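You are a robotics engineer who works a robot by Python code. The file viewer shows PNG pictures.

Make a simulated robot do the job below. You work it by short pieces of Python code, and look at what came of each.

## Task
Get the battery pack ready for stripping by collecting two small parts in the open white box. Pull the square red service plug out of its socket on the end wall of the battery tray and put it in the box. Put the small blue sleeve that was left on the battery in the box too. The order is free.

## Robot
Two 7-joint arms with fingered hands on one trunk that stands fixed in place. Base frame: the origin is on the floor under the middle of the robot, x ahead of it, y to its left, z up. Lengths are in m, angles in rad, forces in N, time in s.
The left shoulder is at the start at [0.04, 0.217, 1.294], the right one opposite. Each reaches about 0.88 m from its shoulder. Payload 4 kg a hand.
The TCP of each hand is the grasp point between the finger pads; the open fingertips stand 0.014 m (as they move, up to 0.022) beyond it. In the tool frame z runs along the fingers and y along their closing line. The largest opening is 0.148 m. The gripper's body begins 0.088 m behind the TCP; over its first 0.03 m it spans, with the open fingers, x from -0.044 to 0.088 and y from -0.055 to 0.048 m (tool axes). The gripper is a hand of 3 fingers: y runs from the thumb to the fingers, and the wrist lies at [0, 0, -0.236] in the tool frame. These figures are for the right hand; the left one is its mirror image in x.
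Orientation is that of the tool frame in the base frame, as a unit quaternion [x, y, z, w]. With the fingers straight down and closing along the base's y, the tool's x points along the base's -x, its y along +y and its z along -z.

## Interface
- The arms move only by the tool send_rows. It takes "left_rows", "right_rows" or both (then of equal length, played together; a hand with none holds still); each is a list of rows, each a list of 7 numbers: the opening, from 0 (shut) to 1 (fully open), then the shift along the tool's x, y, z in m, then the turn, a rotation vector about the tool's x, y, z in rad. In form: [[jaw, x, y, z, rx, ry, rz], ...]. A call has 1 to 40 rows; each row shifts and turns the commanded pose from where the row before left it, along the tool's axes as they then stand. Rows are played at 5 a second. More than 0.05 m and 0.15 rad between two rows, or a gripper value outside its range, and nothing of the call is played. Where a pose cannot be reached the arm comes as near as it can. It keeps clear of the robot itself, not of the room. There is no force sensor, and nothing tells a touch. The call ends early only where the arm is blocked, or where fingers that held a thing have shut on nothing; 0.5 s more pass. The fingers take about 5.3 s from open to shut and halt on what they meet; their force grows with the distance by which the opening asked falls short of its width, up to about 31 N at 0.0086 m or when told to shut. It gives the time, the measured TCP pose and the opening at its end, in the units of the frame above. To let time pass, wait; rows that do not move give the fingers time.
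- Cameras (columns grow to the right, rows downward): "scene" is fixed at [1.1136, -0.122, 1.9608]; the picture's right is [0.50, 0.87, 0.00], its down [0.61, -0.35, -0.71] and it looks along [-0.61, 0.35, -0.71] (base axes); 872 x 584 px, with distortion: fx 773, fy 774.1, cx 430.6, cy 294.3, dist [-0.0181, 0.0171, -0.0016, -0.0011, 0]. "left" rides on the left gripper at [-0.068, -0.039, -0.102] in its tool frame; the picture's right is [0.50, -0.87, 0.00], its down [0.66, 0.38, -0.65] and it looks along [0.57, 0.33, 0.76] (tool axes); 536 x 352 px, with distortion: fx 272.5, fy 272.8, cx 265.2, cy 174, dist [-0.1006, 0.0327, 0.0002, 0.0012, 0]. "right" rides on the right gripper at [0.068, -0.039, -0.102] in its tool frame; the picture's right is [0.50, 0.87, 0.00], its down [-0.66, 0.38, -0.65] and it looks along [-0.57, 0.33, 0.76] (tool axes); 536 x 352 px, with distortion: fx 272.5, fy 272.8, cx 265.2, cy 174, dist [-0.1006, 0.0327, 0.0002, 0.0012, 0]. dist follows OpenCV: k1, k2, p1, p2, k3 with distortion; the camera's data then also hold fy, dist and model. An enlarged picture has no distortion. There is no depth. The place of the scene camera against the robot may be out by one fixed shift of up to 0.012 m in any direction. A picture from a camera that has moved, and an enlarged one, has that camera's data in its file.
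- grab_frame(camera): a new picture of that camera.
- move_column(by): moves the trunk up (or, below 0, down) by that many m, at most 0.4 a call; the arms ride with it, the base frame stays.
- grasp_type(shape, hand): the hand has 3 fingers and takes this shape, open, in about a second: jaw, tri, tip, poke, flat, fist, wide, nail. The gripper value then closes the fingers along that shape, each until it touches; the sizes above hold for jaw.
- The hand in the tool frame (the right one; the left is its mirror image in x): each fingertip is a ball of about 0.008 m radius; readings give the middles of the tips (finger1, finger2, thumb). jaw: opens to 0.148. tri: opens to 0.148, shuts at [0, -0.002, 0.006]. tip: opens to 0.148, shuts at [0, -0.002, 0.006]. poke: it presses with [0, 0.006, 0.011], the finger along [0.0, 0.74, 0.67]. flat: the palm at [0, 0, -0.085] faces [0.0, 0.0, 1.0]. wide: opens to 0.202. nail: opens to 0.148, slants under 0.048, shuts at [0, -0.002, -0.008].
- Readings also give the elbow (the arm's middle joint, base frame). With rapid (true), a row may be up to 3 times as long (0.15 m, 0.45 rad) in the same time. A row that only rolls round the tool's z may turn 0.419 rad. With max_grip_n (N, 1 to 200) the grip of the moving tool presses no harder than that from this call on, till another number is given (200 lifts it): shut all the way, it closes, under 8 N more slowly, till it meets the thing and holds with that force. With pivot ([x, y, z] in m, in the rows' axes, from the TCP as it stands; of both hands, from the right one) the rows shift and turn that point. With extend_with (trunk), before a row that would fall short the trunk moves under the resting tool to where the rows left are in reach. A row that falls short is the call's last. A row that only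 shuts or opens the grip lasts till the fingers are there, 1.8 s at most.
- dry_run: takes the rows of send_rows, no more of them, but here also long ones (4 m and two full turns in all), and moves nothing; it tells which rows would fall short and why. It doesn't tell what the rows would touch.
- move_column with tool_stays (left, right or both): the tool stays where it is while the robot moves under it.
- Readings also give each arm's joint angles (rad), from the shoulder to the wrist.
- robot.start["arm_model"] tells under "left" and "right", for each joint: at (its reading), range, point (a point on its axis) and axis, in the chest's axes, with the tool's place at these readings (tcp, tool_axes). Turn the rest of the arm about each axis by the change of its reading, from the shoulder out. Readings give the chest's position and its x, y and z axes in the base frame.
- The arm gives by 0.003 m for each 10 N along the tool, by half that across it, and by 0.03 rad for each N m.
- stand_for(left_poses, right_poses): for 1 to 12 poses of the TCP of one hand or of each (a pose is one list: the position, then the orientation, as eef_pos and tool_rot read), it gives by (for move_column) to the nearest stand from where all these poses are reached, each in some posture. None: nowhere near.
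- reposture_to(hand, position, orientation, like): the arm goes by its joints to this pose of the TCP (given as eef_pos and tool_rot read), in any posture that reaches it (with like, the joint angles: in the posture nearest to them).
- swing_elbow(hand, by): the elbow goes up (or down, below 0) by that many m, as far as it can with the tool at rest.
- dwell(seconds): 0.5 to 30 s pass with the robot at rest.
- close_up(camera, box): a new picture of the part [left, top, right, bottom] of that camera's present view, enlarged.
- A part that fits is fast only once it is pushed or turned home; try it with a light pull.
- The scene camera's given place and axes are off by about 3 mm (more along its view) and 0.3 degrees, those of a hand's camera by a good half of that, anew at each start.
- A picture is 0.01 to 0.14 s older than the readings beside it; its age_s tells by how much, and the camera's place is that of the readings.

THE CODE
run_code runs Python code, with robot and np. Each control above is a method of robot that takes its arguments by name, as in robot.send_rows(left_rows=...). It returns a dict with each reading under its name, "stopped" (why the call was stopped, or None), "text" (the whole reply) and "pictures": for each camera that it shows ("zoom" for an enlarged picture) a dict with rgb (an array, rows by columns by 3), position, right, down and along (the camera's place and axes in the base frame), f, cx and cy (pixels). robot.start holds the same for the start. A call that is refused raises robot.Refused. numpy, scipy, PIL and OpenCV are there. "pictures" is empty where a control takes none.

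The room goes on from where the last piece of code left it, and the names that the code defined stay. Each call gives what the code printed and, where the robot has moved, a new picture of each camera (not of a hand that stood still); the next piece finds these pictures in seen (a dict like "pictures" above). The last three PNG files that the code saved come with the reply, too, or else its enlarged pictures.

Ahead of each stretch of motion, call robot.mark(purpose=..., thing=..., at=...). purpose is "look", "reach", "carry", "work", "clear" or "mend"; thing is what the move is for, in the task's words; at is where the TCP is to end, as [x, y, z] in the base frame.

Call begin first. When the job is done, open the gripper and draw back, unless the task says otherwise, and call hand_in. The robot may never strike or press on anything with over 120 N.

Request:
begin()

```text
The code runs in /workdir/runs/start0.
clock: 0.0
left_eef_pos: [0.3258, 0.456, 1.285]
left_tool_rot: [-0.002, 1.0, -0.001, -0.001]
left_gripper_width: 0.1479
left_shape: jaw
left_fingertips: [[-0.0714, 0.0409, 0.006], [0.0714, 0.0404, 0.0066], [-0.0001, -0.0825, 0.0059]]
left_joint angles: [0.017, 1.997, 0.36, 1.881, -1.819, 2.201, -1.904]
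left_elbow: [0.0645, 0.5443, 1.4545]
right_eef_pos: [0.3129, 0.0298, 1.3522]
right_tool_rot: [0.0, 1.0, -0.001, -0.001]
right_gripper_width: 0.1479
right_shape: jaw
right_fingertips: [[0.0707, 0.0409, 0.0064], [-0.0707, 0.0408, 0.0067], [0.0007, -0.0826, 0.0056]]
right_joint angles: [2.152, 0.133, -1.241, 1.731, -1.754, 2.295, 2.517]
right_elbow: [0.3392, -0.2359, 1.5017]
trunk travel left (down, up): [-0.463, 0.042]
chest position: [0.0041, 0.0021, 1.2924]
chest axes: [[1.0, 0.0004, -0.0032], [-0.0004, 1.0, -0.0021], [0.0032, 0.0021, 1.0]]
at 0 s; pictures: scene, right, left
```

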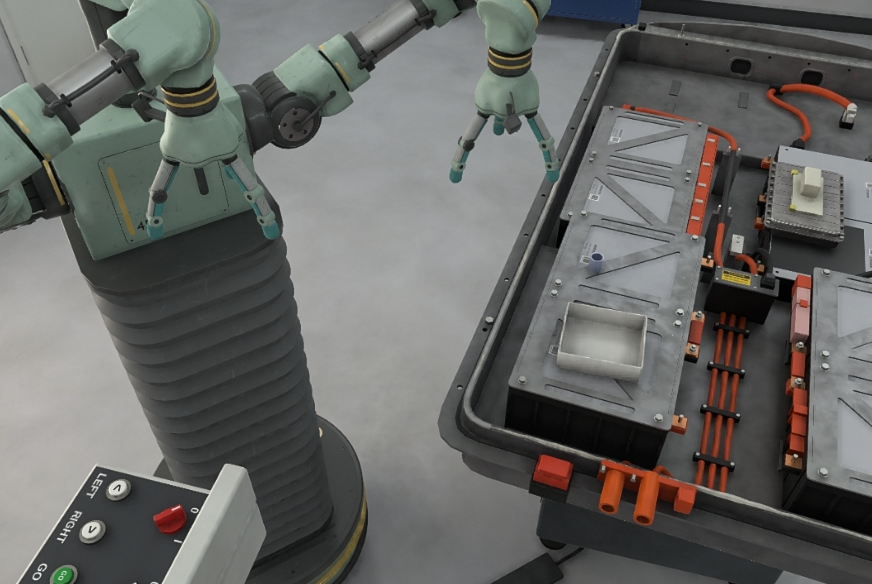

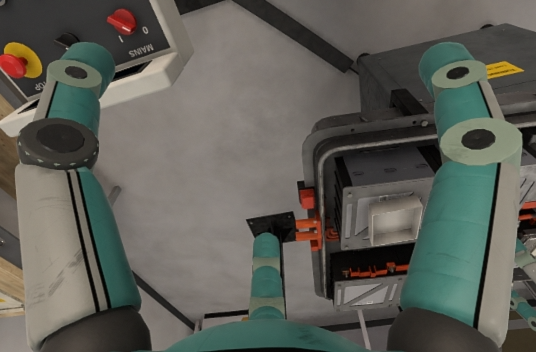

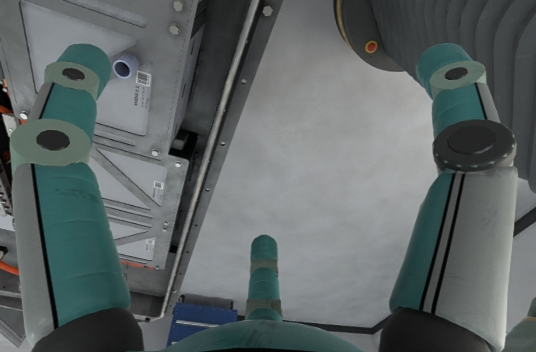

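```python
from PIL import Image
import json
S=robot.start
print(S.keys())
for k,v in S['pictures'].items():
    print(k,{a:(b if a!='rgb' else b.shape) for a,b in v.items()})
print(S['arm_model'])
z1=robot.close_up(camera='scene',box=[500,420,720,560])['pictures']['zoom']
z2=robot.close_up(camera='scene',box=[520,230,700,400])['pictures']['zoom']
z3=robot.close_up(camera='right',box=[270,160,370,260])['pictures']['zoom']
print({a:(b if a!='rgb' else b.shape) for a,b in z1.items()})
```

```text
dict_keys(['stopped', 'text', 'clock', 'left_eef_pos', 'left_tool_rot', 'left_gripper_width', 'left_shape', 'left_fingertips', 'left_joint angles', 'left_elbow', 'right_eef_pos', 'right_tool_rot', 'right_gripper_width', 'right_shape', 'right_fingertips', 'right_joint angles', 'right_elbow', 'trunk travel left (down, up)', 'chest position', 'chest axes', 'pictures', 'arm_model'])
scene {'position': array([ 1.1136, -0.122 ,  1.9608]), 'right': array([0.4979, 0.8672, 0.    ]), 'down': array([ 0.6127, -0.3518, -0.7077]), 'along': array([-0.6137,  0.3524, -0.7065]), 'f': 773.0, 'cx': 430.6, 'cy': 294.3, 'fy': 774.1, 'dist': array([-0.0181,  0.0171, -0.0016, -0.0011,  0.    ]), 'model': 'radial', 'age_s': 0.036, 'rgb': (584, 872, 3)}
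right {'position': array([ 0.2462, -0.0087,  1.4534]), 'right': array([-0.5004,  0.8657,  0.0011]), 'down': array([0.6561, 0.3784, 0.653 ]), 'along': array([ 0.5649,  0.3275, -0.7573]), 'f': 272.5, 'cx': 265.2, 'cy': 174.0, 'fy': 272.8, 'dist': array([-0.1006,  0.0327,  0.0002,  0.0012,  0.    ]), 'model': 'radial', 'age_s': 0.028, 'rgb': (352, 536, 3)}
left {'position': array([0.3938, 0.4186, 1.3876]), 'right': array([-4.966e-01, -8.679e-01,  6.000e-04]), 'down': array([-0.6565,  0.376 ,  0.6539]), 'along': array([-0.5677,  0.3244, -0.7567]), 'f': 272.5, 'cx': 265.2, 'cy': 174.0, 'fy': 272.8, 'dist': array([-0.1006,  0.0327,  0.0002,  0.0012,  0.    ]), 'model': 'radial', 'age_s': 0.019, 'rgb': (352, 536, 3)}
{'left': {'at': [0.01693, 1.99613, 0.36041, 1.88181, -1.81916, 2.20016, -1.90468], 'range': [[-1.15192, 2.96706], [-0.40143, 2.56563], [-2.56563, 2.56563], [0.03491, 2.51327], [-2.86234, 2.86234], [-2.86234, 2.86234], [-3.00197, 3.00197]], 'point': [[0.0359, 0.1437, 0.0012], [0.0359, 0.2139, 0.0014], [0.035, 0.3136, 0.0468], [0.0608, 0.5418, 0.163], [0.1479, 0.5294, 0.1954], [0.3155, 0.4505, 0.2325], [0.3159, 0.4506, 0.1775]], 'axis': [[0.0, -1.0, -0.0021], [0.9998, 0.0, 0.02], [0.0083, -0.91, -0.4145], [0.3696, 0.3879, -0.8443], [-0.8871, 0.4178, -0.1964], [-0.2903, 0.816, 0.5], [-0.0069, -0.0022, 1.0]], 'slides': [False, False, False, False, False, False, False], 'tcp': [0.3171, 0.451, -0.0032], 'tool_axes': [[-1.0, -0.0036, -0.0069], [-0.0036, 1.0, 0.0022], [0.0069, 0.0022, -1.0]]}, 'right': {'at': [2.15234, 0.1323, -1.2411, 1.73137, -1.75371, 2.29528, 2.51711], 'range': [[-1.15192, 2.96706], [-0.40143, 2.56563], [-2.56563, 2.56563], [0.03491, 2.51327], [-2.86234, 2.86234], [-2.86234, 2.86234], [-3.00197, 3.00197]], 'point': [[0.0359, -0.1491, 0.0006], [0.0359,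 -0.2192, 0.0005], [0.1264, -0.2338, 0.0604], [0.3355, -0.2397, 0.2105], [0.3414, -0.155, 0.2505], [0.3025, 0.0238, 0.2975], [0.3028, 0.024, 0.2425]], 'axis': [[0.0, -1.0, -0.0021], [0.552, 0.0017, -0.8338], [0.8265, -0.133, 0.5469], [-0.5579, -0.3225, 0.7647], [-0.2059, 0.9464, 0.2489], [-0.6997, 0.5084, -0.502], [0.0051, 0.0034, -1.0]], 'slides': [False, False, False, False, False, False, False], 'tcp': [0.3037, 0.0246, 0.0618], 'tool_axes': [[-1.0, 0.0006, -0.0051], [0.0006, 1.0, 0.0034], [0.0051, 0.0034, -1.0]]}}
{'position': array([ 1.1136, -0.122 ,  1.9608]), 'right': array([0.4979, 0.8672, 0.    ]), 'down': array([ 0.6127, -0.3518, -0.7077]), 'along': array([-0.6137,  0.3524, -0.7065]), 'f': 3041.1, 'cx': -273.7, 'cy': -481.1, 'age_s': 0.036, 'rgb': (583, 872, 3)}
at 0 s; pictures: 002_zoom.png, 003_zoom.png, 004_zoom.png
```

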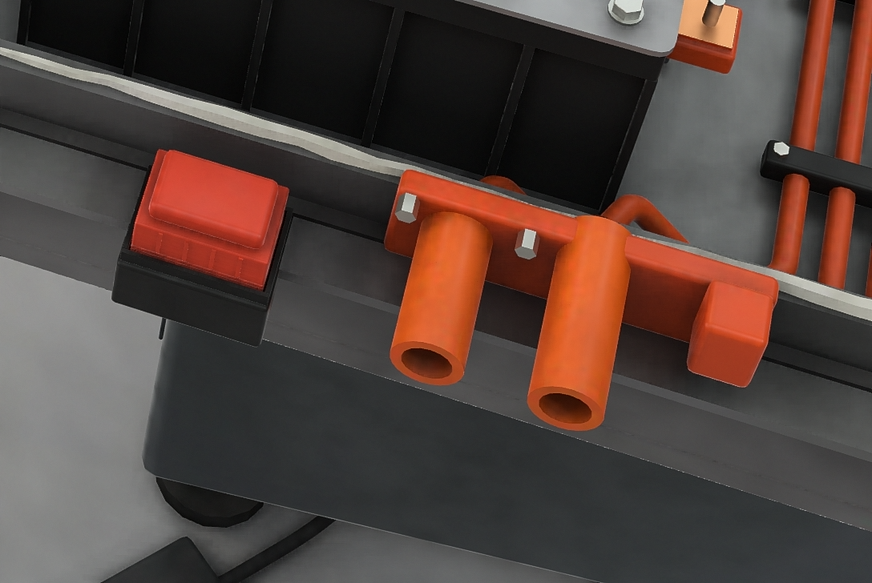

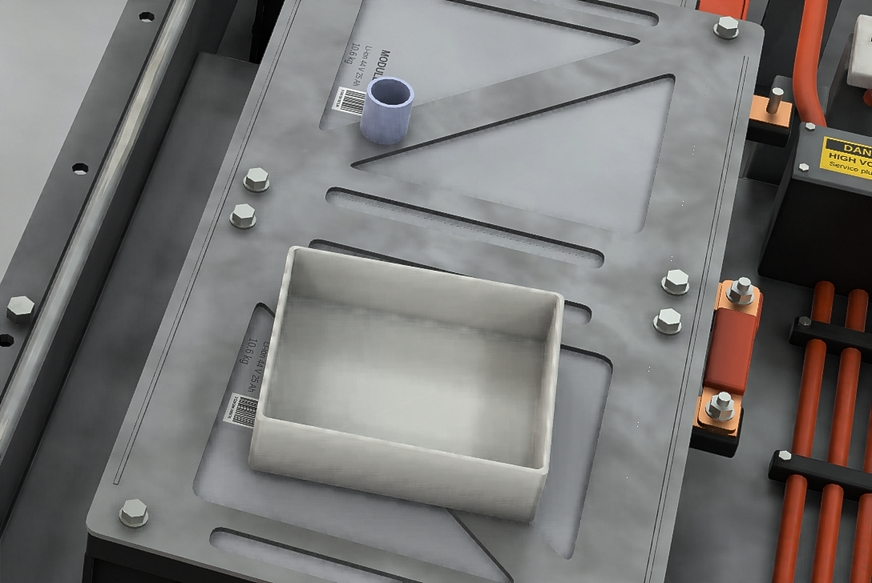

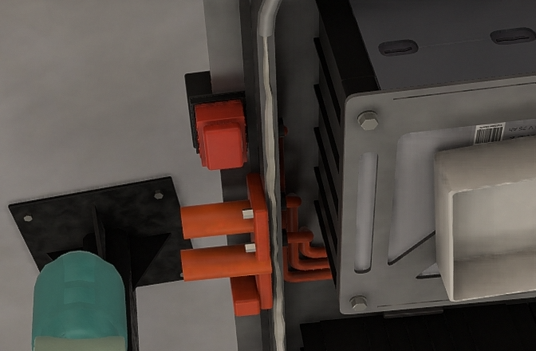

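```python
zp=robot.close_up(camera='scene',box=[512,445,594,505])['pictures']['zoom']
zr=robot.close_up(camera='right',box=[285,175,330,215])['pictures']['zoom']
zl=robot.close_up(camera='left',box=[85,35,175,100])['pictures']['zoom']
for z in (zp,zr,zl): print({a:(b if a!='rgb' else b.shape) for a,b in z.items()})
```

```text
{'position': array([ 1.1136, -0.122 ,  1.9608]), 'right': array([0.4979, 0.8672, 0.    ]), 'down': array([ 0.6127, -0.3518, -0.7077]), 'along': array([-0.6137,  0.3524, -0.7065]), 'f': 7460.2, 'cx': -749.4, 'cy': -1455.2, 'age_s': 0.036, 'rgb': (583, 872, 3)}
{'position': array([ 0.2462, -0.0087,  1.4534]), 'right': array([-0.5004,  0.8657,  0.0011]), 'down': array([0.6561, 0.3784, 0.653 ]), 'along': array([ 0.5649,  0.3275, -0.7573]), 'f': 2376.8, 'cx': -102.7, 'cy': -8.6, 'age_s': 0.028, 'rgb': (351, 536, 3)}
{'position': array([0.3938, 0.4186, 1.3876]), 'right': array([-4.966e-01, -8.679e-01,  6.000e-04]), 'down': array([-0.6565,  0.376 ,  0.6539]), 'along': array([-0.5677,  0.3244, -0.7567]), 'f': 1318.5, 'cx': 955.5, 'cy': 715.4, 'age_s': 0.019, 'rgb': (351, 536, 3)}
at 0 s; pictures: 005_zoom.png, 006_zoom.png, 007_zoom.png
```

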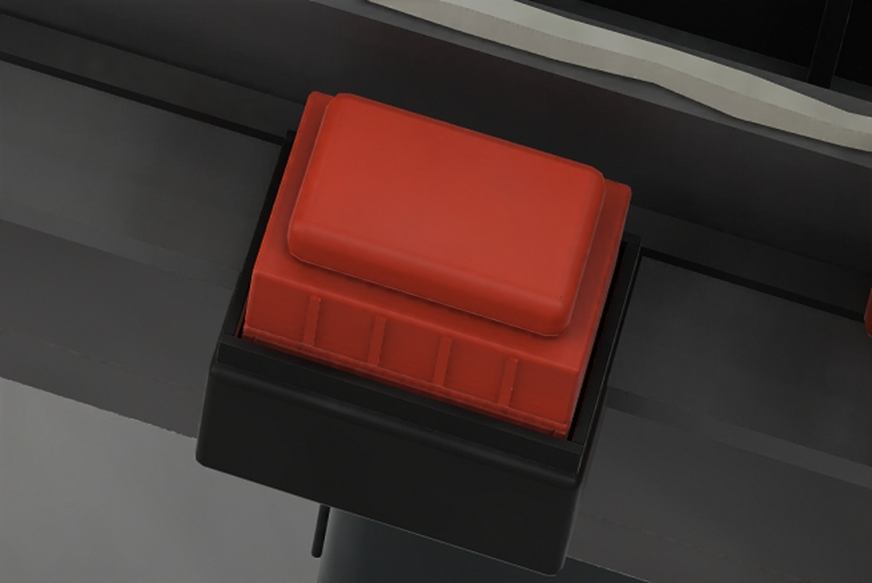

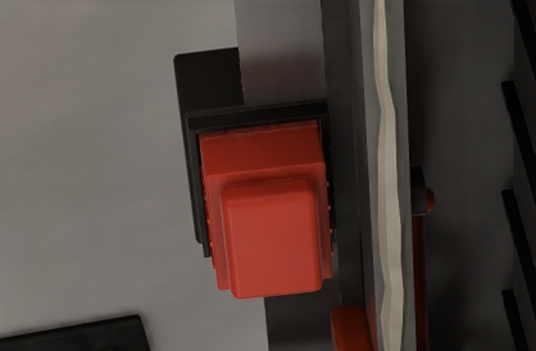

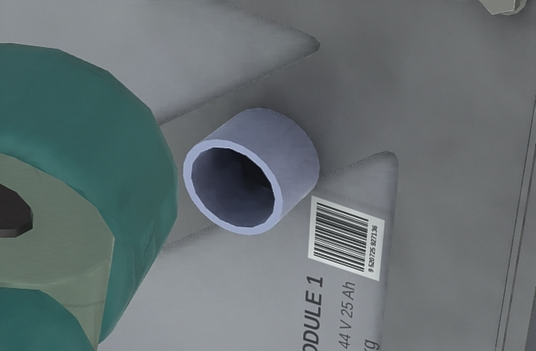

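```python
import cv2
np.set_printoptions(precision=4,suppress=True,linewidth=150)
def ray(p,u,v):
    if 'dist' in p:
        K=np.array([[p['f'],0,p['cx']],[0,p['fy'],p['cy']],[0,0,1]])
        x,y=cv2.undistortPoints(np.array([[[u,v]]],float),K,np.array(p['dist']))[0,0]
    else:
        x,y=(u-p['cx'])/p['f'],(v-p['cy'])/p['f']
    d=p['along']+x*p['right']+y*p['down']
    return np.array(p['position']),d/np.linalg.norm(d)
def tri(*obs):
    A=np.zeros((3,3));b=np.zeros(3);R=[]
    for p,u,v in obs:
        o,d=ray(p,u,v);M=np.eye(3)-np.outer(d,d);A+=M;b+=M@o;R.append((o,M))
    X=np.linalg.solve(A,b)
    return X,[round(float(np.linalg.norm(M@(X-o))),4) for o,M in R]
def onz(p,u,v,z):
    o,d=ray(p,u,v);return o+d*(z-o[2])/d[2]
def proj(p,X):
    d=np.array(X)-p['position'];x=d@p['right']/(d@p['along']);y=d@p['down']/(d@p['along'])
    if 'dist' in p:
        k1,k2,p1,p2,k3=p['dist'];r2=x*x+y*y;s=1+k1*r2+k2*r2*r2
        x,y=x*s+2*p1*x*y+p2*(r2+2*x*x),y*s+p1*(r2+2*y*y)+2*p2*x*y
        return np.array([p['f']*x+p['cx'],p['fy']*y+p['cy']])
    return np.array([p['f']*x+p['cx'],p['f']*y+p['cy']])
print('sleeve top',tri((z2,390,92),(zl,232,187)))
print('plug top ctr',tri((zp,447,202),(zr,273,243)))
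# plug body corners
print('plug near-left',tri((zp,254,272),(zr,205,175)))
print('plug far-left',tri((zp,311,93),(zr,325,163)))
print('plug near-right',tri((zp,584,371),(zr,218,290)))
print('plug far-right',tri((zp,631,186),(zr,333,278)))
print('socket near-left',tri((zp,220,338),(zr,187,117)))
print('socket far-left',tri((zp,288,131),(zr,327,101)))
print('bolt',tri((z2,133,510),(z3,368,121)))
print('box corner',tri((z2,258,420),(z3,449,192)))
print('box corner2',tri((z2,547,472),(z3,452,300)))
zs=robot.close_up(camera='scene',box=[570,240,630,282])['pictures']['zoom']
zb=robot.close_up(camera='right',box=[335,175,435,255])['pictures']['zoom']
zm=robot.close_up(camera='left',box=[0,0,230,160])['pictures']['zoom']
```

```text
sleeve top (array([0.3829, 0.637 , 1.0443]), [0.0005, 0.0005])
plug top ctr (array([0.65  , 0.3591, 0.9533]), [0.001, 0.001])
plug near-left (array([0.6418, 0.329 , 0.946 ]), [0.0009, 0.0009])
plug far-left (array([0.6194, 0.3564, 0.9462]), [0.0003, 0.0003])
plug near-right (array([0.682 , 0.3623, 0.9464]), [0.0013, 0.0013])
plug far-right (array([0.6589, 0.3895, 0.9466]), [0.0007, 0.0007])
socket near-left (array([0.64  , 0.3249, 0.9256]), [0.0023, 0.0023])
socket far-left (array([0.6135, 0.3578, 0.9247]), [0.0015, 0.0015])
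bolt (array([0.5285, 0.3775, 1.0193]), [0.0007, 0.0007])
box corner (array([0.5325, 0.4405, 1.0497]), [0.0003, 0.0003])
box corner2 (array([0.6215, 0.5328, 1.0494]), [0.0012, 0.0012])
at 0 s; pictures: 008_zoom.png, 009_zoom.png, 010_zoom.png
```

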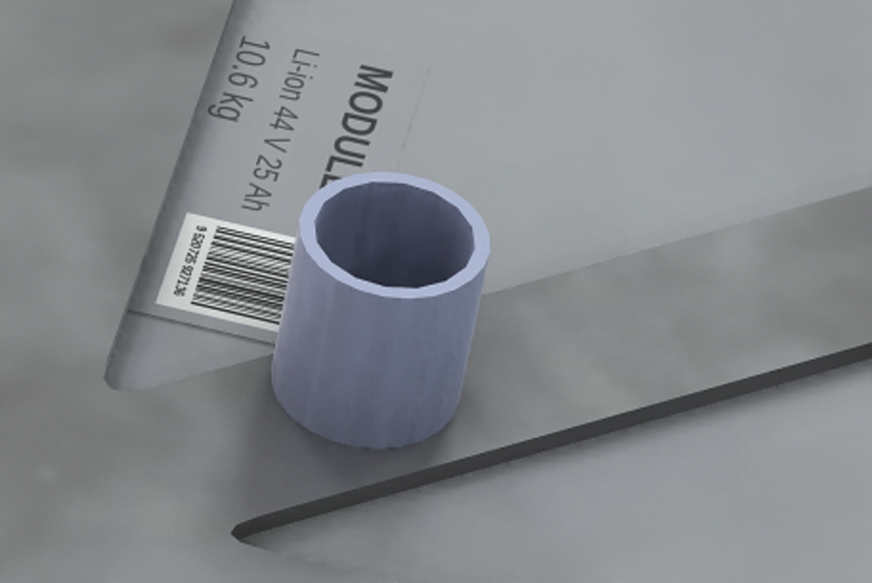

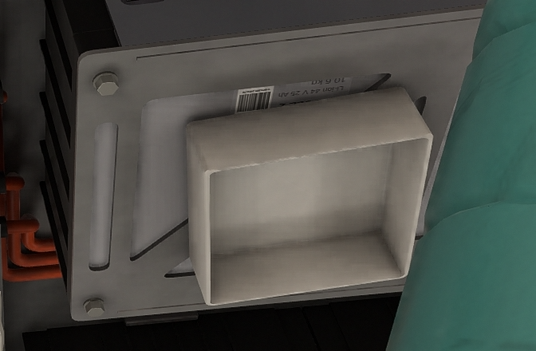

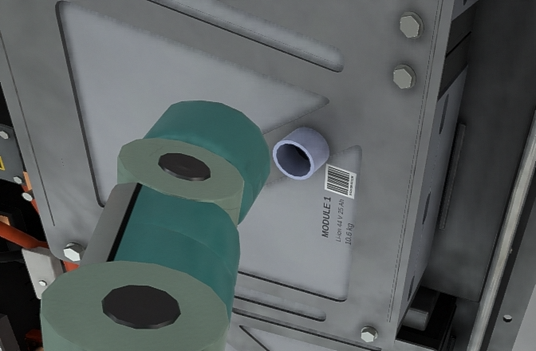

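```python
print('sleeve top',tri((zs,394,235),(zl,232,187)))
print('sleeve dia',np.linalg.norm(onz(zs,299,228,1.044)-onz(zs,490,243,1.044)))
print('tri tip',tri((zs,232,533),(zl,320,45)))
print('barcode',tri((zs,188,213),(zl,379,281)), tri((zs,155,304),(zl,384,219)))
print('sleeve base', onz(zs,367,385,1.016),onz(zs,367,385,1.012))
print('box rim')
print(tri((z2,258,420),(zb,208,171)),tri((z2,547,472),(zb,209,305)),tri((z2,292,246),(zb,434,134)),tri((z2,564,294),(zb,407,277)))
print('box bottom',tri((z2,250,466),(zb,187,123)))
# wall features
print('orange flange corner',tri((z1,405,171),(z3,259,174)))
print('tube 1 end',tri((z1,427,362),(z3,183,222)))
za=robot.close_up(camera='scene',box=[430,390,640,530])['pictures']['zoom']
zc=robot.close_up(camera='right',box=[280,120,360,240])['pictures']['zoom']
```

```text
sleeve top (array([0.3829, 0.637 , 1.0443]), [0.0005, 0.0005])
sleeve dia 0.0239952492585944
tri tip (array([0.3956, 0.6059, 1.017 ]), [0.0003, 0.0003])
barcode (array([0.3422, 0.6409, 1.0143]), [0.0003, 0.0003]) (array([0.3546, 0.6259, 1.0149]), [0.0004, 0.0004])
sleeve base [0.3815 0.6387 1.016 ] [0.3784 0.6419 1.012 ]
box rim
(array([0.5318, 0.4415, 1.0492]), [0.0003, 0.0003]) (array([0.6217, 0.5325, 1.0502]), [0.0009, 0.0009]) (array([0.4512, 0.5212, 1.05  ]), [0.0002, 0.0002]) (array([0.5421, 0.612 , 1.0507]), [0.0007, 0.0007])
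box bottom (array([0.5317, 0.4411, 1.0154]), [0.0009, 0.0009])
orange flange corner (array([0.6758, 0.4264, 0.9382]), [0.0109, 0.0109])
tube 1 end (array([0.7451, 0.3864, 0.949 ]), [0.0011, 0.0011])
at 0 s; pictures: 011_zoom.png, 012_zoom.png
```

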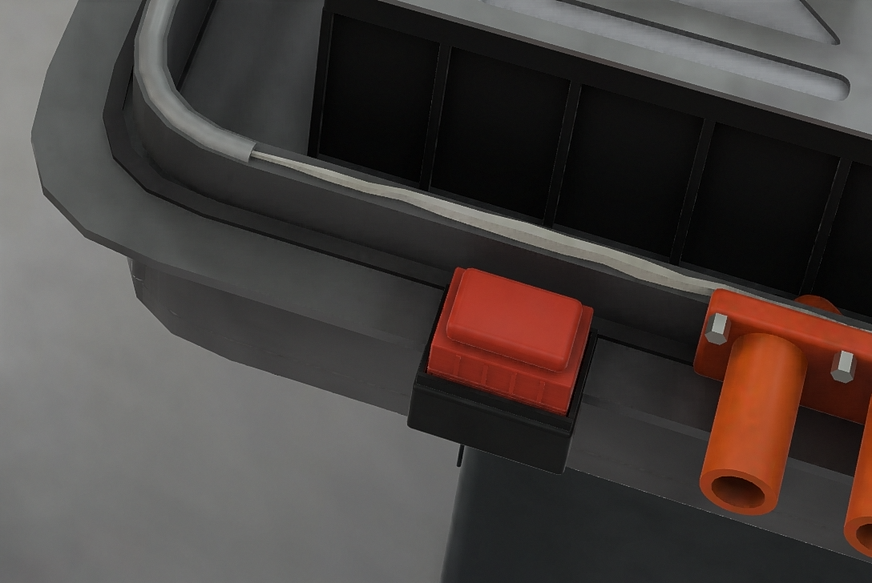

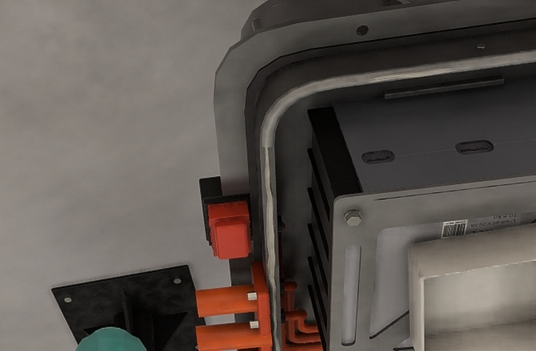

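```python
from scipy.spatial.transform import Rotation as Rot
PC=np.array([0.6504,0.3592,0.946])
ang=np.radians(39.8)
U=np.array([np.cos(ang),np.sin(ang),0]);V=np.array([-np.sin(ang),np.cos(ang),0]);Z=np.array([0,0,1.])
def loc(t):
    X=t[0];d=X-PC;return np.array([d@U,d@V,X[2]]),t[1]
print('gasket end',loc(tri((za,252,150),(zc,267,146))))
print('flange top outer corner',loc(tri((za,713,299),(zc,252,268))))
print('flange top inner corner',loc(tri((za,717,289),(zc,263,267))))
print('bolt on flange',loc(tri((za,715,336),(zc,246,297))))
print('tube end',loc(tri((z1,427,362),(z3,183,222))))
print('module bolt',loc(tri((z2,133,510),(z3,368,121))))
print('module corner',loc(tri((z2,88,530),(z3,347,96))))
print('socket low corner',loc(tri((zp,198,460),(zr,175,56))))
def Rtool(y,z=(0,0,-1)):
    z=np.array(z,float);z/=np.linalg.norm(z);y=np.array(y,float);y=y-z*(y@z);y/=np.linalg.norm(y)
    return Rot.from_matrix(np.c_[np.cross(y,z),y,z])
for name,y in (('+V',V),('-V',-V),('+U',U),('-U',-U)):
    q=list(Rtool(y).as_quat())
    poses=[[0.6504,0.3592,0.94]+q,[0.6504,0.3592,1.1]+q,[0.537,0.527,1.12]+q,[0.537,0.527,1.05]+q]
    print(name,robot.stand_for(left_poses=poses)['text'])
    print(name,'R',robot.stand_for(right_poses=poses)['text'])
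```

```text
gasket end (array([-0.1115,  0.0363,  0.9542]), [0.0005, 0.0005])
flange top outer corner (array([0.0619, 0.0258, 0.9448]), [0.0117, 0.0117])
flange top inner corner (array([0.0635, 0.0351, 0.9418]), [0.0095, 0.0095])
bolt on flange (array([0.0695, 0.0082, 0.9649]), [0.0015, 0.0015])
tube end (array([ 0.0902, -0.0397,  0.949 ]), [0.0011, 0.0011])
module bolt (array([-0.082 ,  0.092 ,  1.0193]), [0.0007, 0.0007])
module corner (array([-0.0992,  0.0801,  1.0113]), [0.0009, 0.0009])
socket low corner (array([-0.0291, -0.022 ,  0.8952]), [0.0009, 0.0009])
+V by: None
+V R by: None
-V by: None
-V R by: None
+U by: None
+U R by: None
-U by: None
-U R by: None
at 0 s; pictures: scene
```

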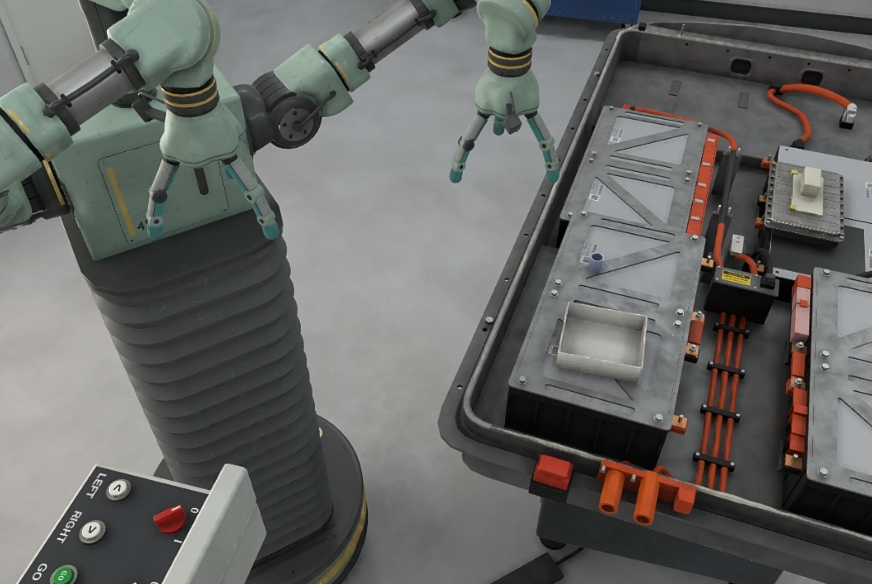

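```python
AM=S['arm_model']['left']
CH=np.array(S['chest position']);CA=np.array(S['chest axes']).T
def fk(q,dz=0,AM=AM):
    T=np.eye(4);pts=[]
    for i in range(7):
        p=np.array(AM['point'][i]);a=np.array(AM['axis'][i]);a=a/np.linalg.norm(a)
        pts.append(T[:3,:3]@p+T[:3,3])
        R=Rot.from_rotvec(a*(q[i]-AM['at'][i])).as_matrix()
        M=np.eye(4);M[:3,:3]=R;M[:3,3]=p-R@p;T=T@M
    P=T[:3,:3]@np.array(AM['tcp'])+T[:3,3];R=T[:3,:3]@np.array(AM['tool_axes']).T
    o=CH+[0,0,dz]
    return CA@P+o,CA@R,[CA@p+o for p in pts]
q0=np.array(S['left_joint angles'])
P,R,pts=fk(q0);print(P,R,np.array(pts))
for e in (0.035,0.2,0.4,0.6,0.8,1.0):
    q=q0.copy();q[3]=e;_,_,pp=fk(q);print(e,np.linalg.norm(pp[5]-pp[1]))
for name,y in (('+V',V),('-V',-V),('+U',U),('-U',-U)):
    out=[]
    for t in (0,10,20,30):
        zt=-Z*np.cos(np.radians(t))+U*np.sin(np.radians(t))
        q=list(Rtool(y,zt).as_quat())
        out.append([robot.stand_for(left_poses=[p+q])['text'] for p in ([0.6504,0.3592,0.94],[0.6504,0.3592,1.05],[0.537,0.527,1.06])])
    print(name,out)
```

```text
[0.3209 0.4533 1.2875] [[-1.     -0.0059  0.003 ]
 [-0.006   1.      0.0003]
 [-0.003   0.0003 -1.    ]] [[0.0399 0.1458 1.2932]
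 [0.0399 0.216  1.2932]
 [0.0391 0.3158 1.3385]
 [0.0652 0.5441 1.4543]
 [0.1524 0.5319 1.4865]
 [0.3202 0.4533 1.5232]
 [0.3204 0.4533 1.4682]]
0.035 0.6438589302462476
0.2 0.6457524044345219
0.4 0.6422666578442684
0.6 0.6324830682827167
0.8 0.6165050397259406
1.0 0.5945022599433609
+V [['by: None', 'by: None', 'by: 0.0'], ['by: -0.1', 'by: 0.0', 'by: 0.0'], ['by: -0.1', 'by: 0.0', 'by: 0.0'], ['by: -0.1', 'by: 0.0', 'by: 0.0']]
-V [['by: None', 'by: None', 'by: 0.0'], ['by: -0.1', 'by: 0.0', 'by: 0.0'], ['by: -0.1', 'by: 0.0', 'by: 0.0'], ['by: -0.1', 'by: 0.0', 'by: 0.0']]
+U [['by: None', 'by: None', 'by: 0.0'], ['by: -0.1', 'by: 0.0', 'by: 0.0'], ['by: -0.1', 'by: 0.0', 'by: 0.0'], ['by: -0.1', 'by: 0.0', 'by: 0.0']]
-U [['by: None', 'by: None', 'by: 0.0'], ['by: -0.1', 'by: 0.0', 'by: 0.0'], ['by: -0.1', 'by: 0.0', 'by: 0.0'], ['by: -0.1', 'by: 0.0', 'by: 0.0']]
at 0 s; pictures: scene
```

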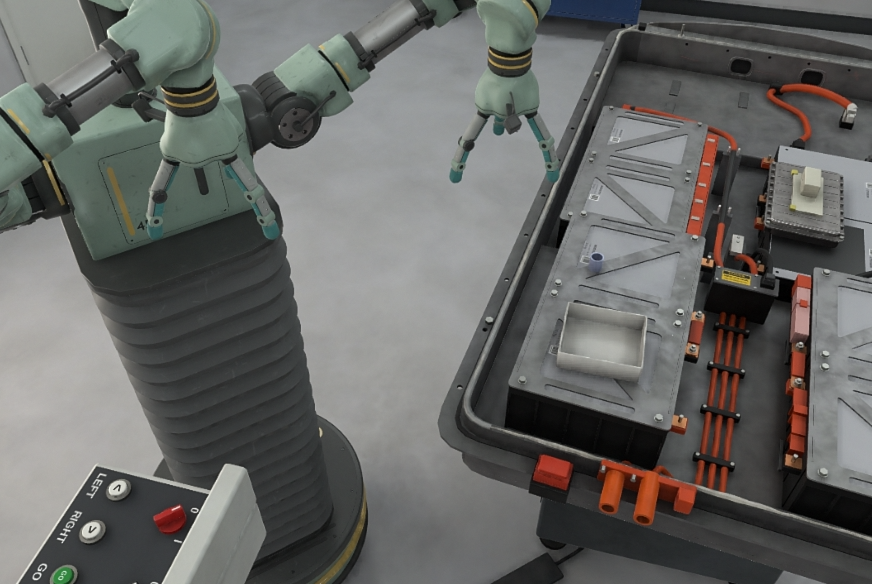

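```python
G=PC-0.012*V;G[2]=0.946
for tu,tv in ((2,0),(3,0),(4,0),(5,0),(6,0),(7,0),(8,0),(3,3),(4,4),(3,6),(0,10),(2,8)):
    zt=-Z+U*np.tan(np.radians(tu))-V*np.tan(np.radians(tv))
    q=list(Rtool(V,zt).as_quat())
    w=G-0.236*zt/np.linalg.norm(zt)
    print(tu,tv,round(np.linalg.norm(w[:2]-[0.04,0.217]),4),robot.stand_for(left_poses=[list(G)+q,list(G+0.05*Z)+q])['text'])
for z in (0.945,0.95,0.955):
    print(z,'wall outer top edge',loc((onz(zr,358,100,z),0))[0],loc((onz(zr,367,270,z),0))[0],loc((onz(zp,560,77,z),0))[0])
```

```text
2 0 0.6249 by: None
3 0 0.6213 by: None
4 0 0.6177 by: None
5 0 0.6141 by: None
6 0 0.6105 by: -0.1
7 0 0.6069 by: -0.1
8 0 0.6033 by: -0.1
3 3 0.6156 by: None
4 4 0.6101 by: -0.1
3 6 0.6101 by: -0.1
0 10 0.6143 by: None
2 8 0.6103 by: -0.1
0.945 wall outer top edge [-0.0493  0.0286  0.945 ] [0.0252 0.0281 0.945 ] [0.011  0.0356 0.945 ]
0.95 wall outer top edge [-0.0541  0.0281  0.95  ] [0.0196 0.0276 0.95  ] [0.0112 0.0321 0.95  ]
0.955 wall outer top edge [-0.059   0.0276  0.955 ] [0.014  0.0271 0.955 ] [0.0113 0.0287 0.955 ]
at 0 s; pictures: scene
```

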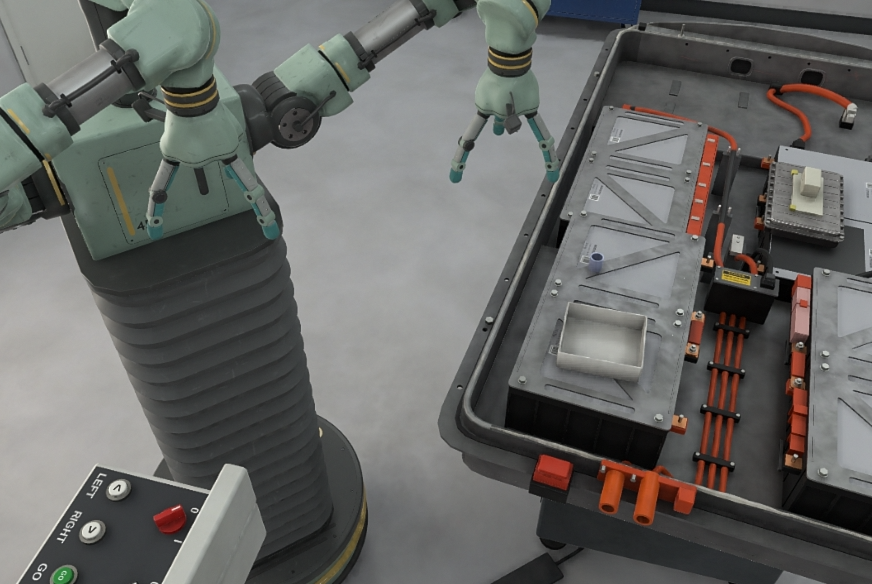

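```python
from scipy.interpolate import CubicSpline
from scipy.spatial.transform import Slerp
st=dict(S)
def cur(): return np.array(st['left_eef_pos']),Rot.from_quat(st['left_tool_rot'])
def torows(P,Rs,J,p0=None,R0=None):
    p,R=cur()
    if p0 is not None: p=p0
    if R0 is not None: R=R0
    rows=[]
    for pn,Rn,j in zip(P,Rs,J):
        rows.append([float(np.clip(j,0,1))]+[float(a) for a in R.inv().apply(pn-p)]+[float(a) for a in (R.inv()*Rn).as_rotvec()])
        p,R=pn,Rn
    return rows
def bez(C,t):
    C=[np.array(c,float) for c in C]
    while len(C)>1: C=[(1-t)*a+t*b for a,b in zip(C[:-1],C[1:])]
    return C[0]
def plan(ctrl,R1,j0,j1,n,rot_span=(0,1)):
    p,R=cur();C=[p]+list(ctrl)
    tt=np.linspace(0,1,400);pp=np.array([bez(C,t) for t in tt]);L=np.r_[0,np.cumsum(np.linalg.norm(np.diff(pp,axis=0),axis=1))]
    u=np.arange(1,n+1)/n;s=u*u*(3-2*u)
    P=[bez(C,np.interp(a*L[-1],L,tt)) for a in s]
    sl=Slerp([0,1],Rot.concatenate([R,R1]))
    Rs=[sl(np.clip((a-rot_span[0])/(rot_span[1]-rot_span[0]),0,1)) for a in s]
    J=j0+(j1-j0)*u
    return P,Rs,J
def show(r):
    global st
    st.update({k:v for k,v in r.items() if k!='pictures'})
    print('stopped',r['stopped'])
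    print('\n'.join(l for l in r['text'].split('\n') if not l.startswith('right')))
def go(rows,**k):
    r=robot.send_rows(left_rows=rows,**k);show(r);return r
SL=np.array([0.3829,0.637,1.0443])
RV=Rtool(V)
robot.mark(purpose='reach',thing='small blue sleeve',at=[0.383,0.637,1.04])
show(robot.move_column(by=-0.1))
rows=torows(*plan([[0.375,0.62,1.19],[SL[0],SL[1],1.095]],RV,1.0,0.45,14))
d=robot.dry_run(left_rows=rows);print(d['text'])
```

```text
stopped None
clock: 1.8
left_eef_pos: [0.3254, 0.4559, 1.1853]
left_tool_rot: [-0.002, 1.0, -0.001, -0.001]
left_gripper_width: 0.1479
left_shape: jaw
left_fingertips: [[-0.0714, 0.0409, 0.006], [0.0714, 0.0404, 0.0066], [-0.0001, -0.0825, 0.0059]]
left_joint angles: [0.017, 1.997, 0.36, 1.881, -1.819, 2.199, -1.906]
left_elbow: [0.0646, 0.5432, 1.3551]
trunk travel left (down, up): [-0.363, 0.142]
chest position: [0.0033, 0.0026, 1.1927]
chest axes: [[1.0, 0.0, -0.0029], [0.0, 1.0, -0.0019], [0.0029, 0.0019, 1.0]]
every row is in reach
left fingertips at the last pose, as now bent (base frame): [[0.41, 0.713, 1.09], [0.301, 0.622, 1.089], [0.434, 0.573, 1.09]]
at 2 s; pictures: scene, right, left
```

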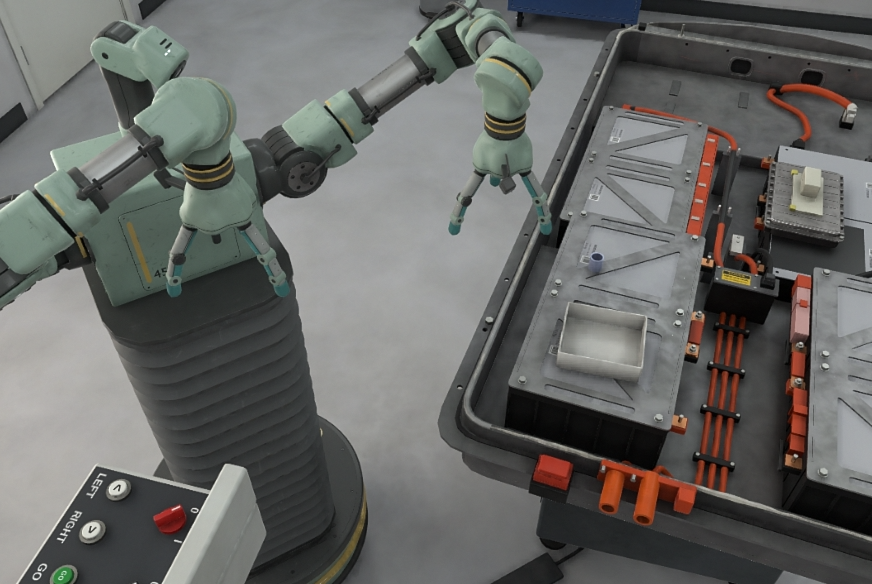

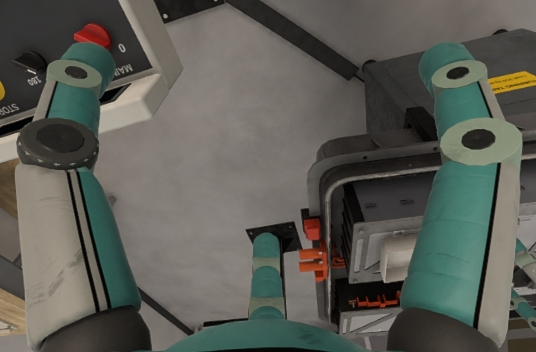

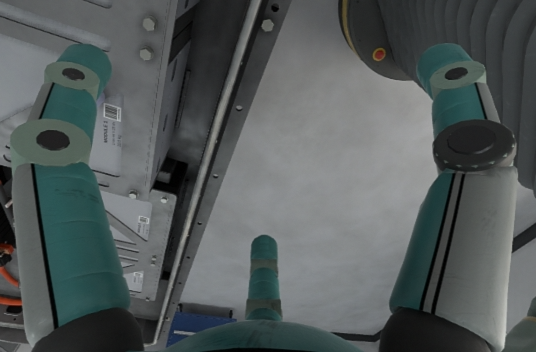

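```python
r=go(rows)
pl=r['pictures']['left'] if 'left' in r['pictures'] else robot.grab_frame(camera='left')['pictures']['left']
uv=proj(pl,SL);print(uv)
zl2=robot.close_up(camera='left',box=[int(uv[0]-60),int(uv[1]-40),int(uv[0]+60),int(uv[1]+40)])['pictures']['zoom']
print(proj(zl2,SL))
```

```text
stopped None
clock: 6.0
left_eef_pos: [0.3816, 0.636, 1.0949]
left_tool_rot: [-0.338, 0.941, 0.0, -0.001]
left_gripper_width: 0.0654
left_shape: jaw
left_fingertips: [[-0.0361, 0.0215, 0.0056], [0.0366, 0.0216, 0.0065], [0.0006, -0.0412, 0.0061]]
left_joint angles: [-0.326, 1.922, 0.298, 1.279, -1.892, 1.979, -1.707]
left_elbow: [0.1105, 0.5571, 1.3093]
left joints allow a turn about the tool's z of: [1.222, -4.887]
trunk travel left (down, up): [-0.363, 0.142]
chest position: [0.0034, 0.0028, 1.1928]
chest axes: [[1.0, 0.0, -0.0034], [0.0, 1.0, -0.0025], [0.0034, 0.0025, 1.0]]
[263.1585 108.1339]
[269.0339 179.1244]
at 6 s; pictures: scene, left, 089_zoom.png
```

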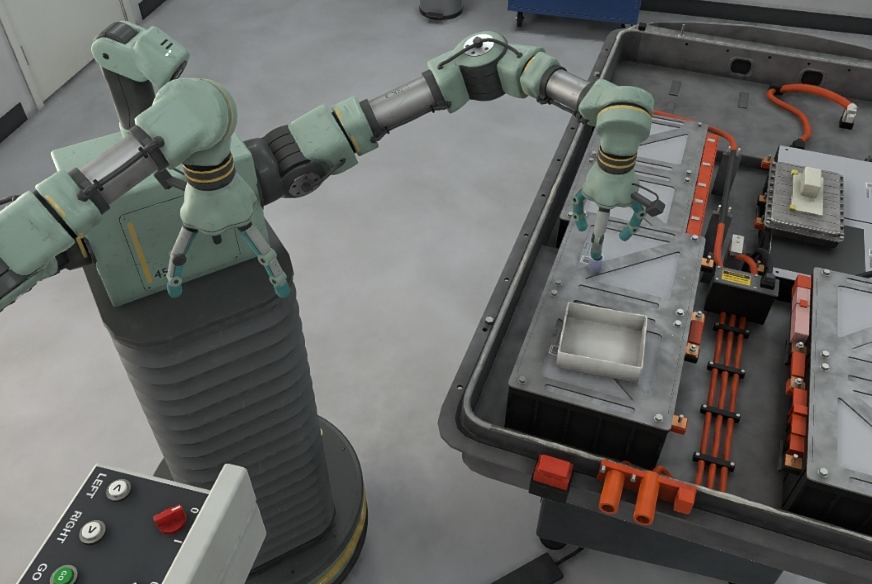

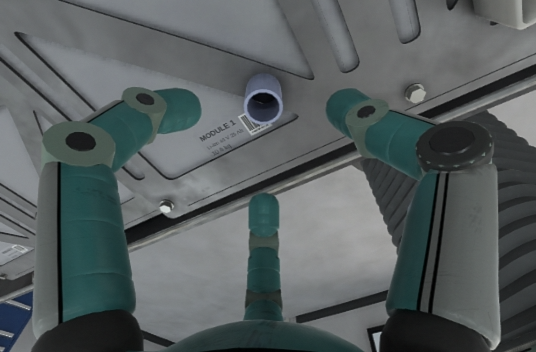

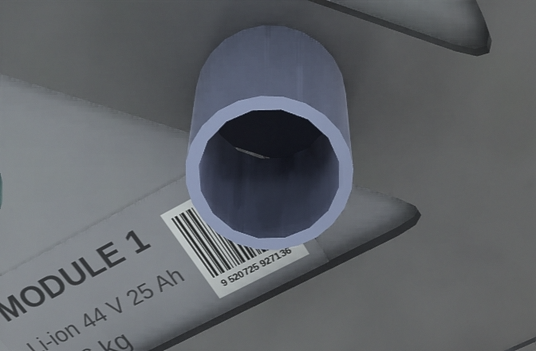

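```python
print(tri((zs,394,235),(zl,232,187),(zl2,270,173)), onz(zl2,270,173,1.0443))
p,R=cur()
def onfinger(pic,u,v,e,off):
    o,d=ray(pic,u,v);o=R.inv().apply(o-p);d=R.inv().apply(d)
    e=np.array(e,float);n=np.cross([0,0,1],e);n*=np.sign(n@o)
    X=o+d*(off-o@n)/(d@n);return np.array([X@e,X[2]])
e1=[-0.866,0.5,0];e2=[0,-1,0]
for nm,u,v,e,off in (('tip',180,110,e1,0),('dip',145,99,e1,0.009),('pip',79,141,e1,0.011),('base',85,340,e1,0),('tip',347,110,e2,0),('dip',367,110,e2,0.009),('pip',457,137,e2,0.011)):
    print(nm,onfinger(pl,u,v,e,off))
print('dip edges',onfinger(pl,122,95,e1,0.009),onfinger(pl,168,103,e1,0.009))
print('pip edges',onfinger(pl,43,140,e1,0.011),onfinger(pl,114,143,e1,0.011))
zh=robot.close_up(camera='scene',box=[540,160,700,290])['pictures']['zoom']
```

```text
(array([0.3831, 0.637 , 1.0441]), [0.0005, 0.0006, 0.0005]) [0.3838 0.637  1.0443]
tip [0.0436 0.0098]
dip [ 0.0559 -0.008 ]
pip [ 0.0622 -0.0428]
base [ 0.0409 -0.0833]
tip [0.043  0.0103]
dip [ 0.0489 -0.0103]
pip [ 0.0644 -0.0426]
dip edges [ 0.0629 -0.0119] [ 0.0482 -0.0038]
pip edges [ 0.0688 -0.0471] [ 0.0548 -0.0384]
at 6 s; pictures: 091_zoom.png
```

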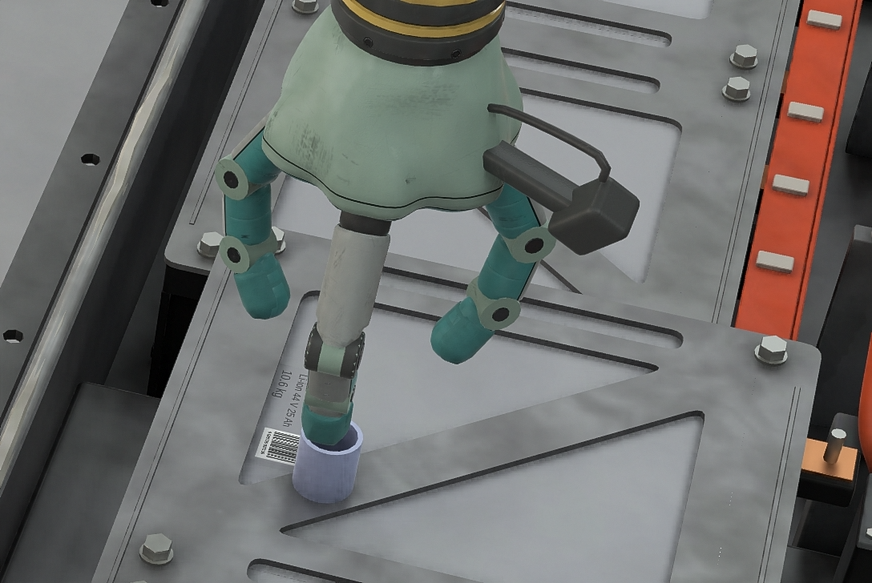

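```python
T=np.array([0.3833,0.637,1.038])
robot.mark(purpose='reach',thing='small blue sleeve',at=list(T))
rows=torows(*plan([T],RV,0.45,0.27,6))
rows+=[[0,0,0,0,0,0,0]]
r=go(rows,max_grip_n=8)
```

```text
stopped None
clock: 8.8
left_eef_pos: [0.3841, 0.6391, 1.039]
left_tool_rot: [-0.342, 0.94, -0.001, 0.003]
left_gripper_width: 0.0185
left_shape: jaw
left_fingertips: [[-0.0152, 0.0079, 0.0065], [0.0163, 0.0097, 0.0063], [-0.0005, -0.0161, 0.0058]]
left_joint angles: [-0.41, 1.827, 0.349, 1.34, -1.925, 1.874, -1.606]
left_elbow: [0.1068, 0.5666, 1.2752]
left joints allow a turn about the tool's z of: [1.396, -4.712]
trunk travel left (down, up): [-0.363, 0.142]
chest position: [0.0035, 0.003, 1.1925]
chest axes: [[1.0, 0.0, -0.0035], [0.0, 1.0, -0.0027], [0.0035, 0.0027, 1.0]]
at 9 s; pictures: scene, left
```

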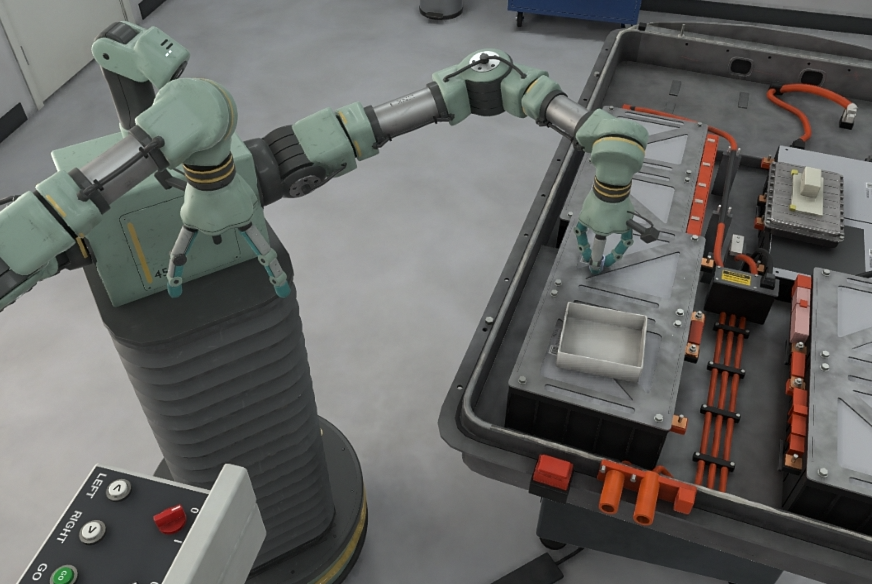

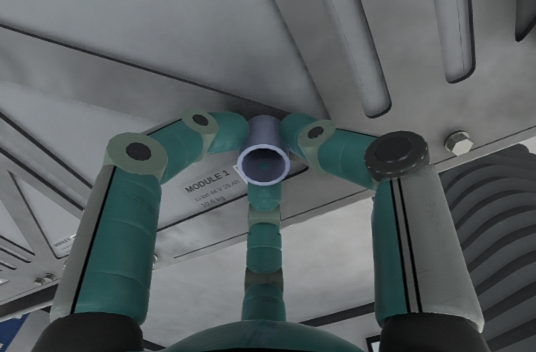

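```python
p,R=cur();pl=seen['left']
for nm,u,v,e,off in (('dip',200,120,e1,0.009),('pip',138,151,e1,0.011),('dip',316,132,e2,0.009),('pip',387,151,e2,0.011)):
    print(nm,onfinger(pl,u,v,e,off))
print('sleeve top in hand',onz(pl,263,165,1.0443)-p)
BCs=np.array([[0.5318,0.4415,1.05],[0.6217,0.5325,1.05],[0.5421,0.612,1.05],[0.4512,0.5212,1.05]])
BC=BCs.mean(0);A=np.array([0.703,0.711,0]);B=np.array([-0.711,0.703,0])
rim=np.vstack([np.linspace(BCs[i],BCs[(i+1)%4],80) for i in range(4)])
walls=np.vstack([rim-[0,0,h] for h in np.arange(0,0.033,0.003)])
def handpts(p,R,rs):
    out=[]
    for e,r_ in zip(([-0.866,0.5,0],[0.866,0.5,0],[0,-1,0]),rs):
        e=np.array(e);f=(r_-0.018)/(0.042-0.018)
        tip=e*r_+Z*0.006;dip=e*(0.034+f*0.019)+Z*(-0.006-0.003*f);pip=e*(0.054+f*0.009)+Z*(-0.038-0.005*f)
        out+=list(np.linspace(tip,dip,8))+list(np.linspace(dip,pip,10))
    return R.apply(np.array(out))+p
from scipy.spatial import cKDTree
KT=cKDTree(walls)
for yaw in (-10,0,10,20,30,40):
    y=np.radians(yaw);Ry=Rtool([-np.sin(y),np.cos(y),0])
    print(yaw,[(a,b,round(KT.query(handpts(np.r_[(BC+a*A+b*B)[:2],1.043],Ry,[0.024]*3))[0].min()-0.010,4)) for a,b in ((-0.02,-0.012),(-0.022,-0.008),(-0.018,-0.01),(-0.025,-0.004))])
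```

```text
dip [ 0.0328 -0.0062]
pip [ 0.0465 -0.0389]
dip [ 0.03   -0.0129]
pip [ 0.0486 -0.0401]
sleeve top in hand [ 0.0006 -0.001   0.0053]
-10 [(-0.02, -0.012, np.float64(0.0012)), (-0.022, -0.008, np.float64(-0.0007)), (-0.018, -0.01, np.float64(0.0031)), (-0.025, -0.004, np.float64(-0.0034))]
0 [(-0.02, -0.012, np.float64(0.0054)), (-0.022, -0.008, np.float64(0.0036)), (-0.018, -0.01, np.float64(0.0073)), (-0.025, -0.004, np.float64(0.0007))]
10 [(-0.02, -0.012, np.float64(0.0018)), (-0.022, -0.008, np.float64(0.0054)), (-0.018, -0.01, np.float64(0.0036)), (-0.025, -0.004, np.float64(0.0059))]
20 [(-0.02, -0.012, np.float64(-0.0016)), (-0.022, -0.008, np.float64(0.0021)), (-0.018, -0.01, np.float64(0.0003)), (-0.025, -0.004, np.float64(0.0056))]
30 [(-0.02, -0.012, np.float64(-0.0037)), (-0.022, -0.008, np.float64(-0.0002)), (-0.018, -0.01, np.float64(-0.002)), (-0.025, -0.004, np.float64(0.001))]
40 [(-0.02, -0.012, np.float64(-0.0048)), (-0.022, -0.008, np.float64(-0.0013)), (-0.018, -0.01, np.float64(-0.0032)), (-0.025, -0.004, np.float64(-0.0032))]
at 9 s; pictures: none, as the robot has not moved
```

```python
y=np.radians(3);RS=Rtool([-np.sin(y),np.cos(y),0])
TS=BC-0.019*A-0.010*B;TS[2]=1.0415
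robot.mark(purpose='carry',thing='small blue sleeve',at=list(TS))
p,R=cur()
P,Rs,J=plan([np.r_[p[:2],1.13],np.r_[TS[:2],1.14],np.r_[TS[:2],1.075]],RS,0,0,14,rot_span=(0.12,0.95))
print(np.array(P))
rows=torows(P,Rs,J)
d=robot.dry_run(left_rows=rows);print(d['text'])
if 'every row is in reach' in d['text']:
    r=go(rows)
    pl=robot.grab_frame(camera='left')['pictures']['left']
    im=cv2.resize(pl['rgb'],None,fx=2,fy=2,interpolation=cv2.INTER_CUBIC)
    for X in rim[::4]:
        u,v=proj(pl,X)*2;cv2.circle(im,(int(u),int(v)),1,(255,0,0),-1)
    Image.fromarray(im).save('ov.png')
```

```text
[[0.3842 0.639  1.0427]
 [0.3853 0.638  1.053 ]
 [0.3897 0.634  1.0678]
 [0.3991 0.6255 1.0837]
 [0.4134 0.6125 1.0975]
 [0.4311 0.5965 1.1078]
 [0.4506 0.5788 1.1142]
 [0.4706 0.5606 1.1167]
 [0.4898 0.5432 1.1153]
 [0.5069 0.5276 1.1099]
 [0.5203 0.5155 1.1005]
 [0.528  0.5085 1.0886]
 [0.5303 0.5064 1.0787]
 [0.5305 0.5063 1.075 ]]
every row is in reach
left fingertips at the last pose, as now bent (base frame): [[0.545, 0.513, 1.069], [0.514, 0.513, 1.069], [0.532, 0.488, 1.069]]
stopped stopped in row 12 (left hand): the held thing left the tool; the commanded pose is now the measured one
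clock: 11.5
left_eef_pos: [0.5219, 0.5117, 1.0955]
left_tool_rot: [-0.049, 0.999, 0.003, -0.002]
left_gripper_width: 0.0005
left_shape: jaw
left_fingertips: [[-0.0089, 0.004, 0.006], [0.0083, 0.0047, 0.0058], [0.0004, -0.0079, 0.0061]]
left_joint angles: [-0.82, 2.271, 0.609, 1.131, -1.58, 1.792, -2.026]
left_elbow: [0.2404, 0.4844, 1.3443]
left joints allow a turn about the tool's z of: [0.873, -5.061]
trunk travel left (down, up): [-0.363, 0.142]
chest position: [0.0055, 0.0015, 1.191]
chest axes: [[1.0, 0.0, -0.0047], [0.0, 1.0, -0.0018], [0.0047, 0.0018, 1.0]]
stopped in row 12 (left hand): the held thing left the tool; the commanded pose is now the measured one
at 12 s; pictures: scene, left, ov.png
```

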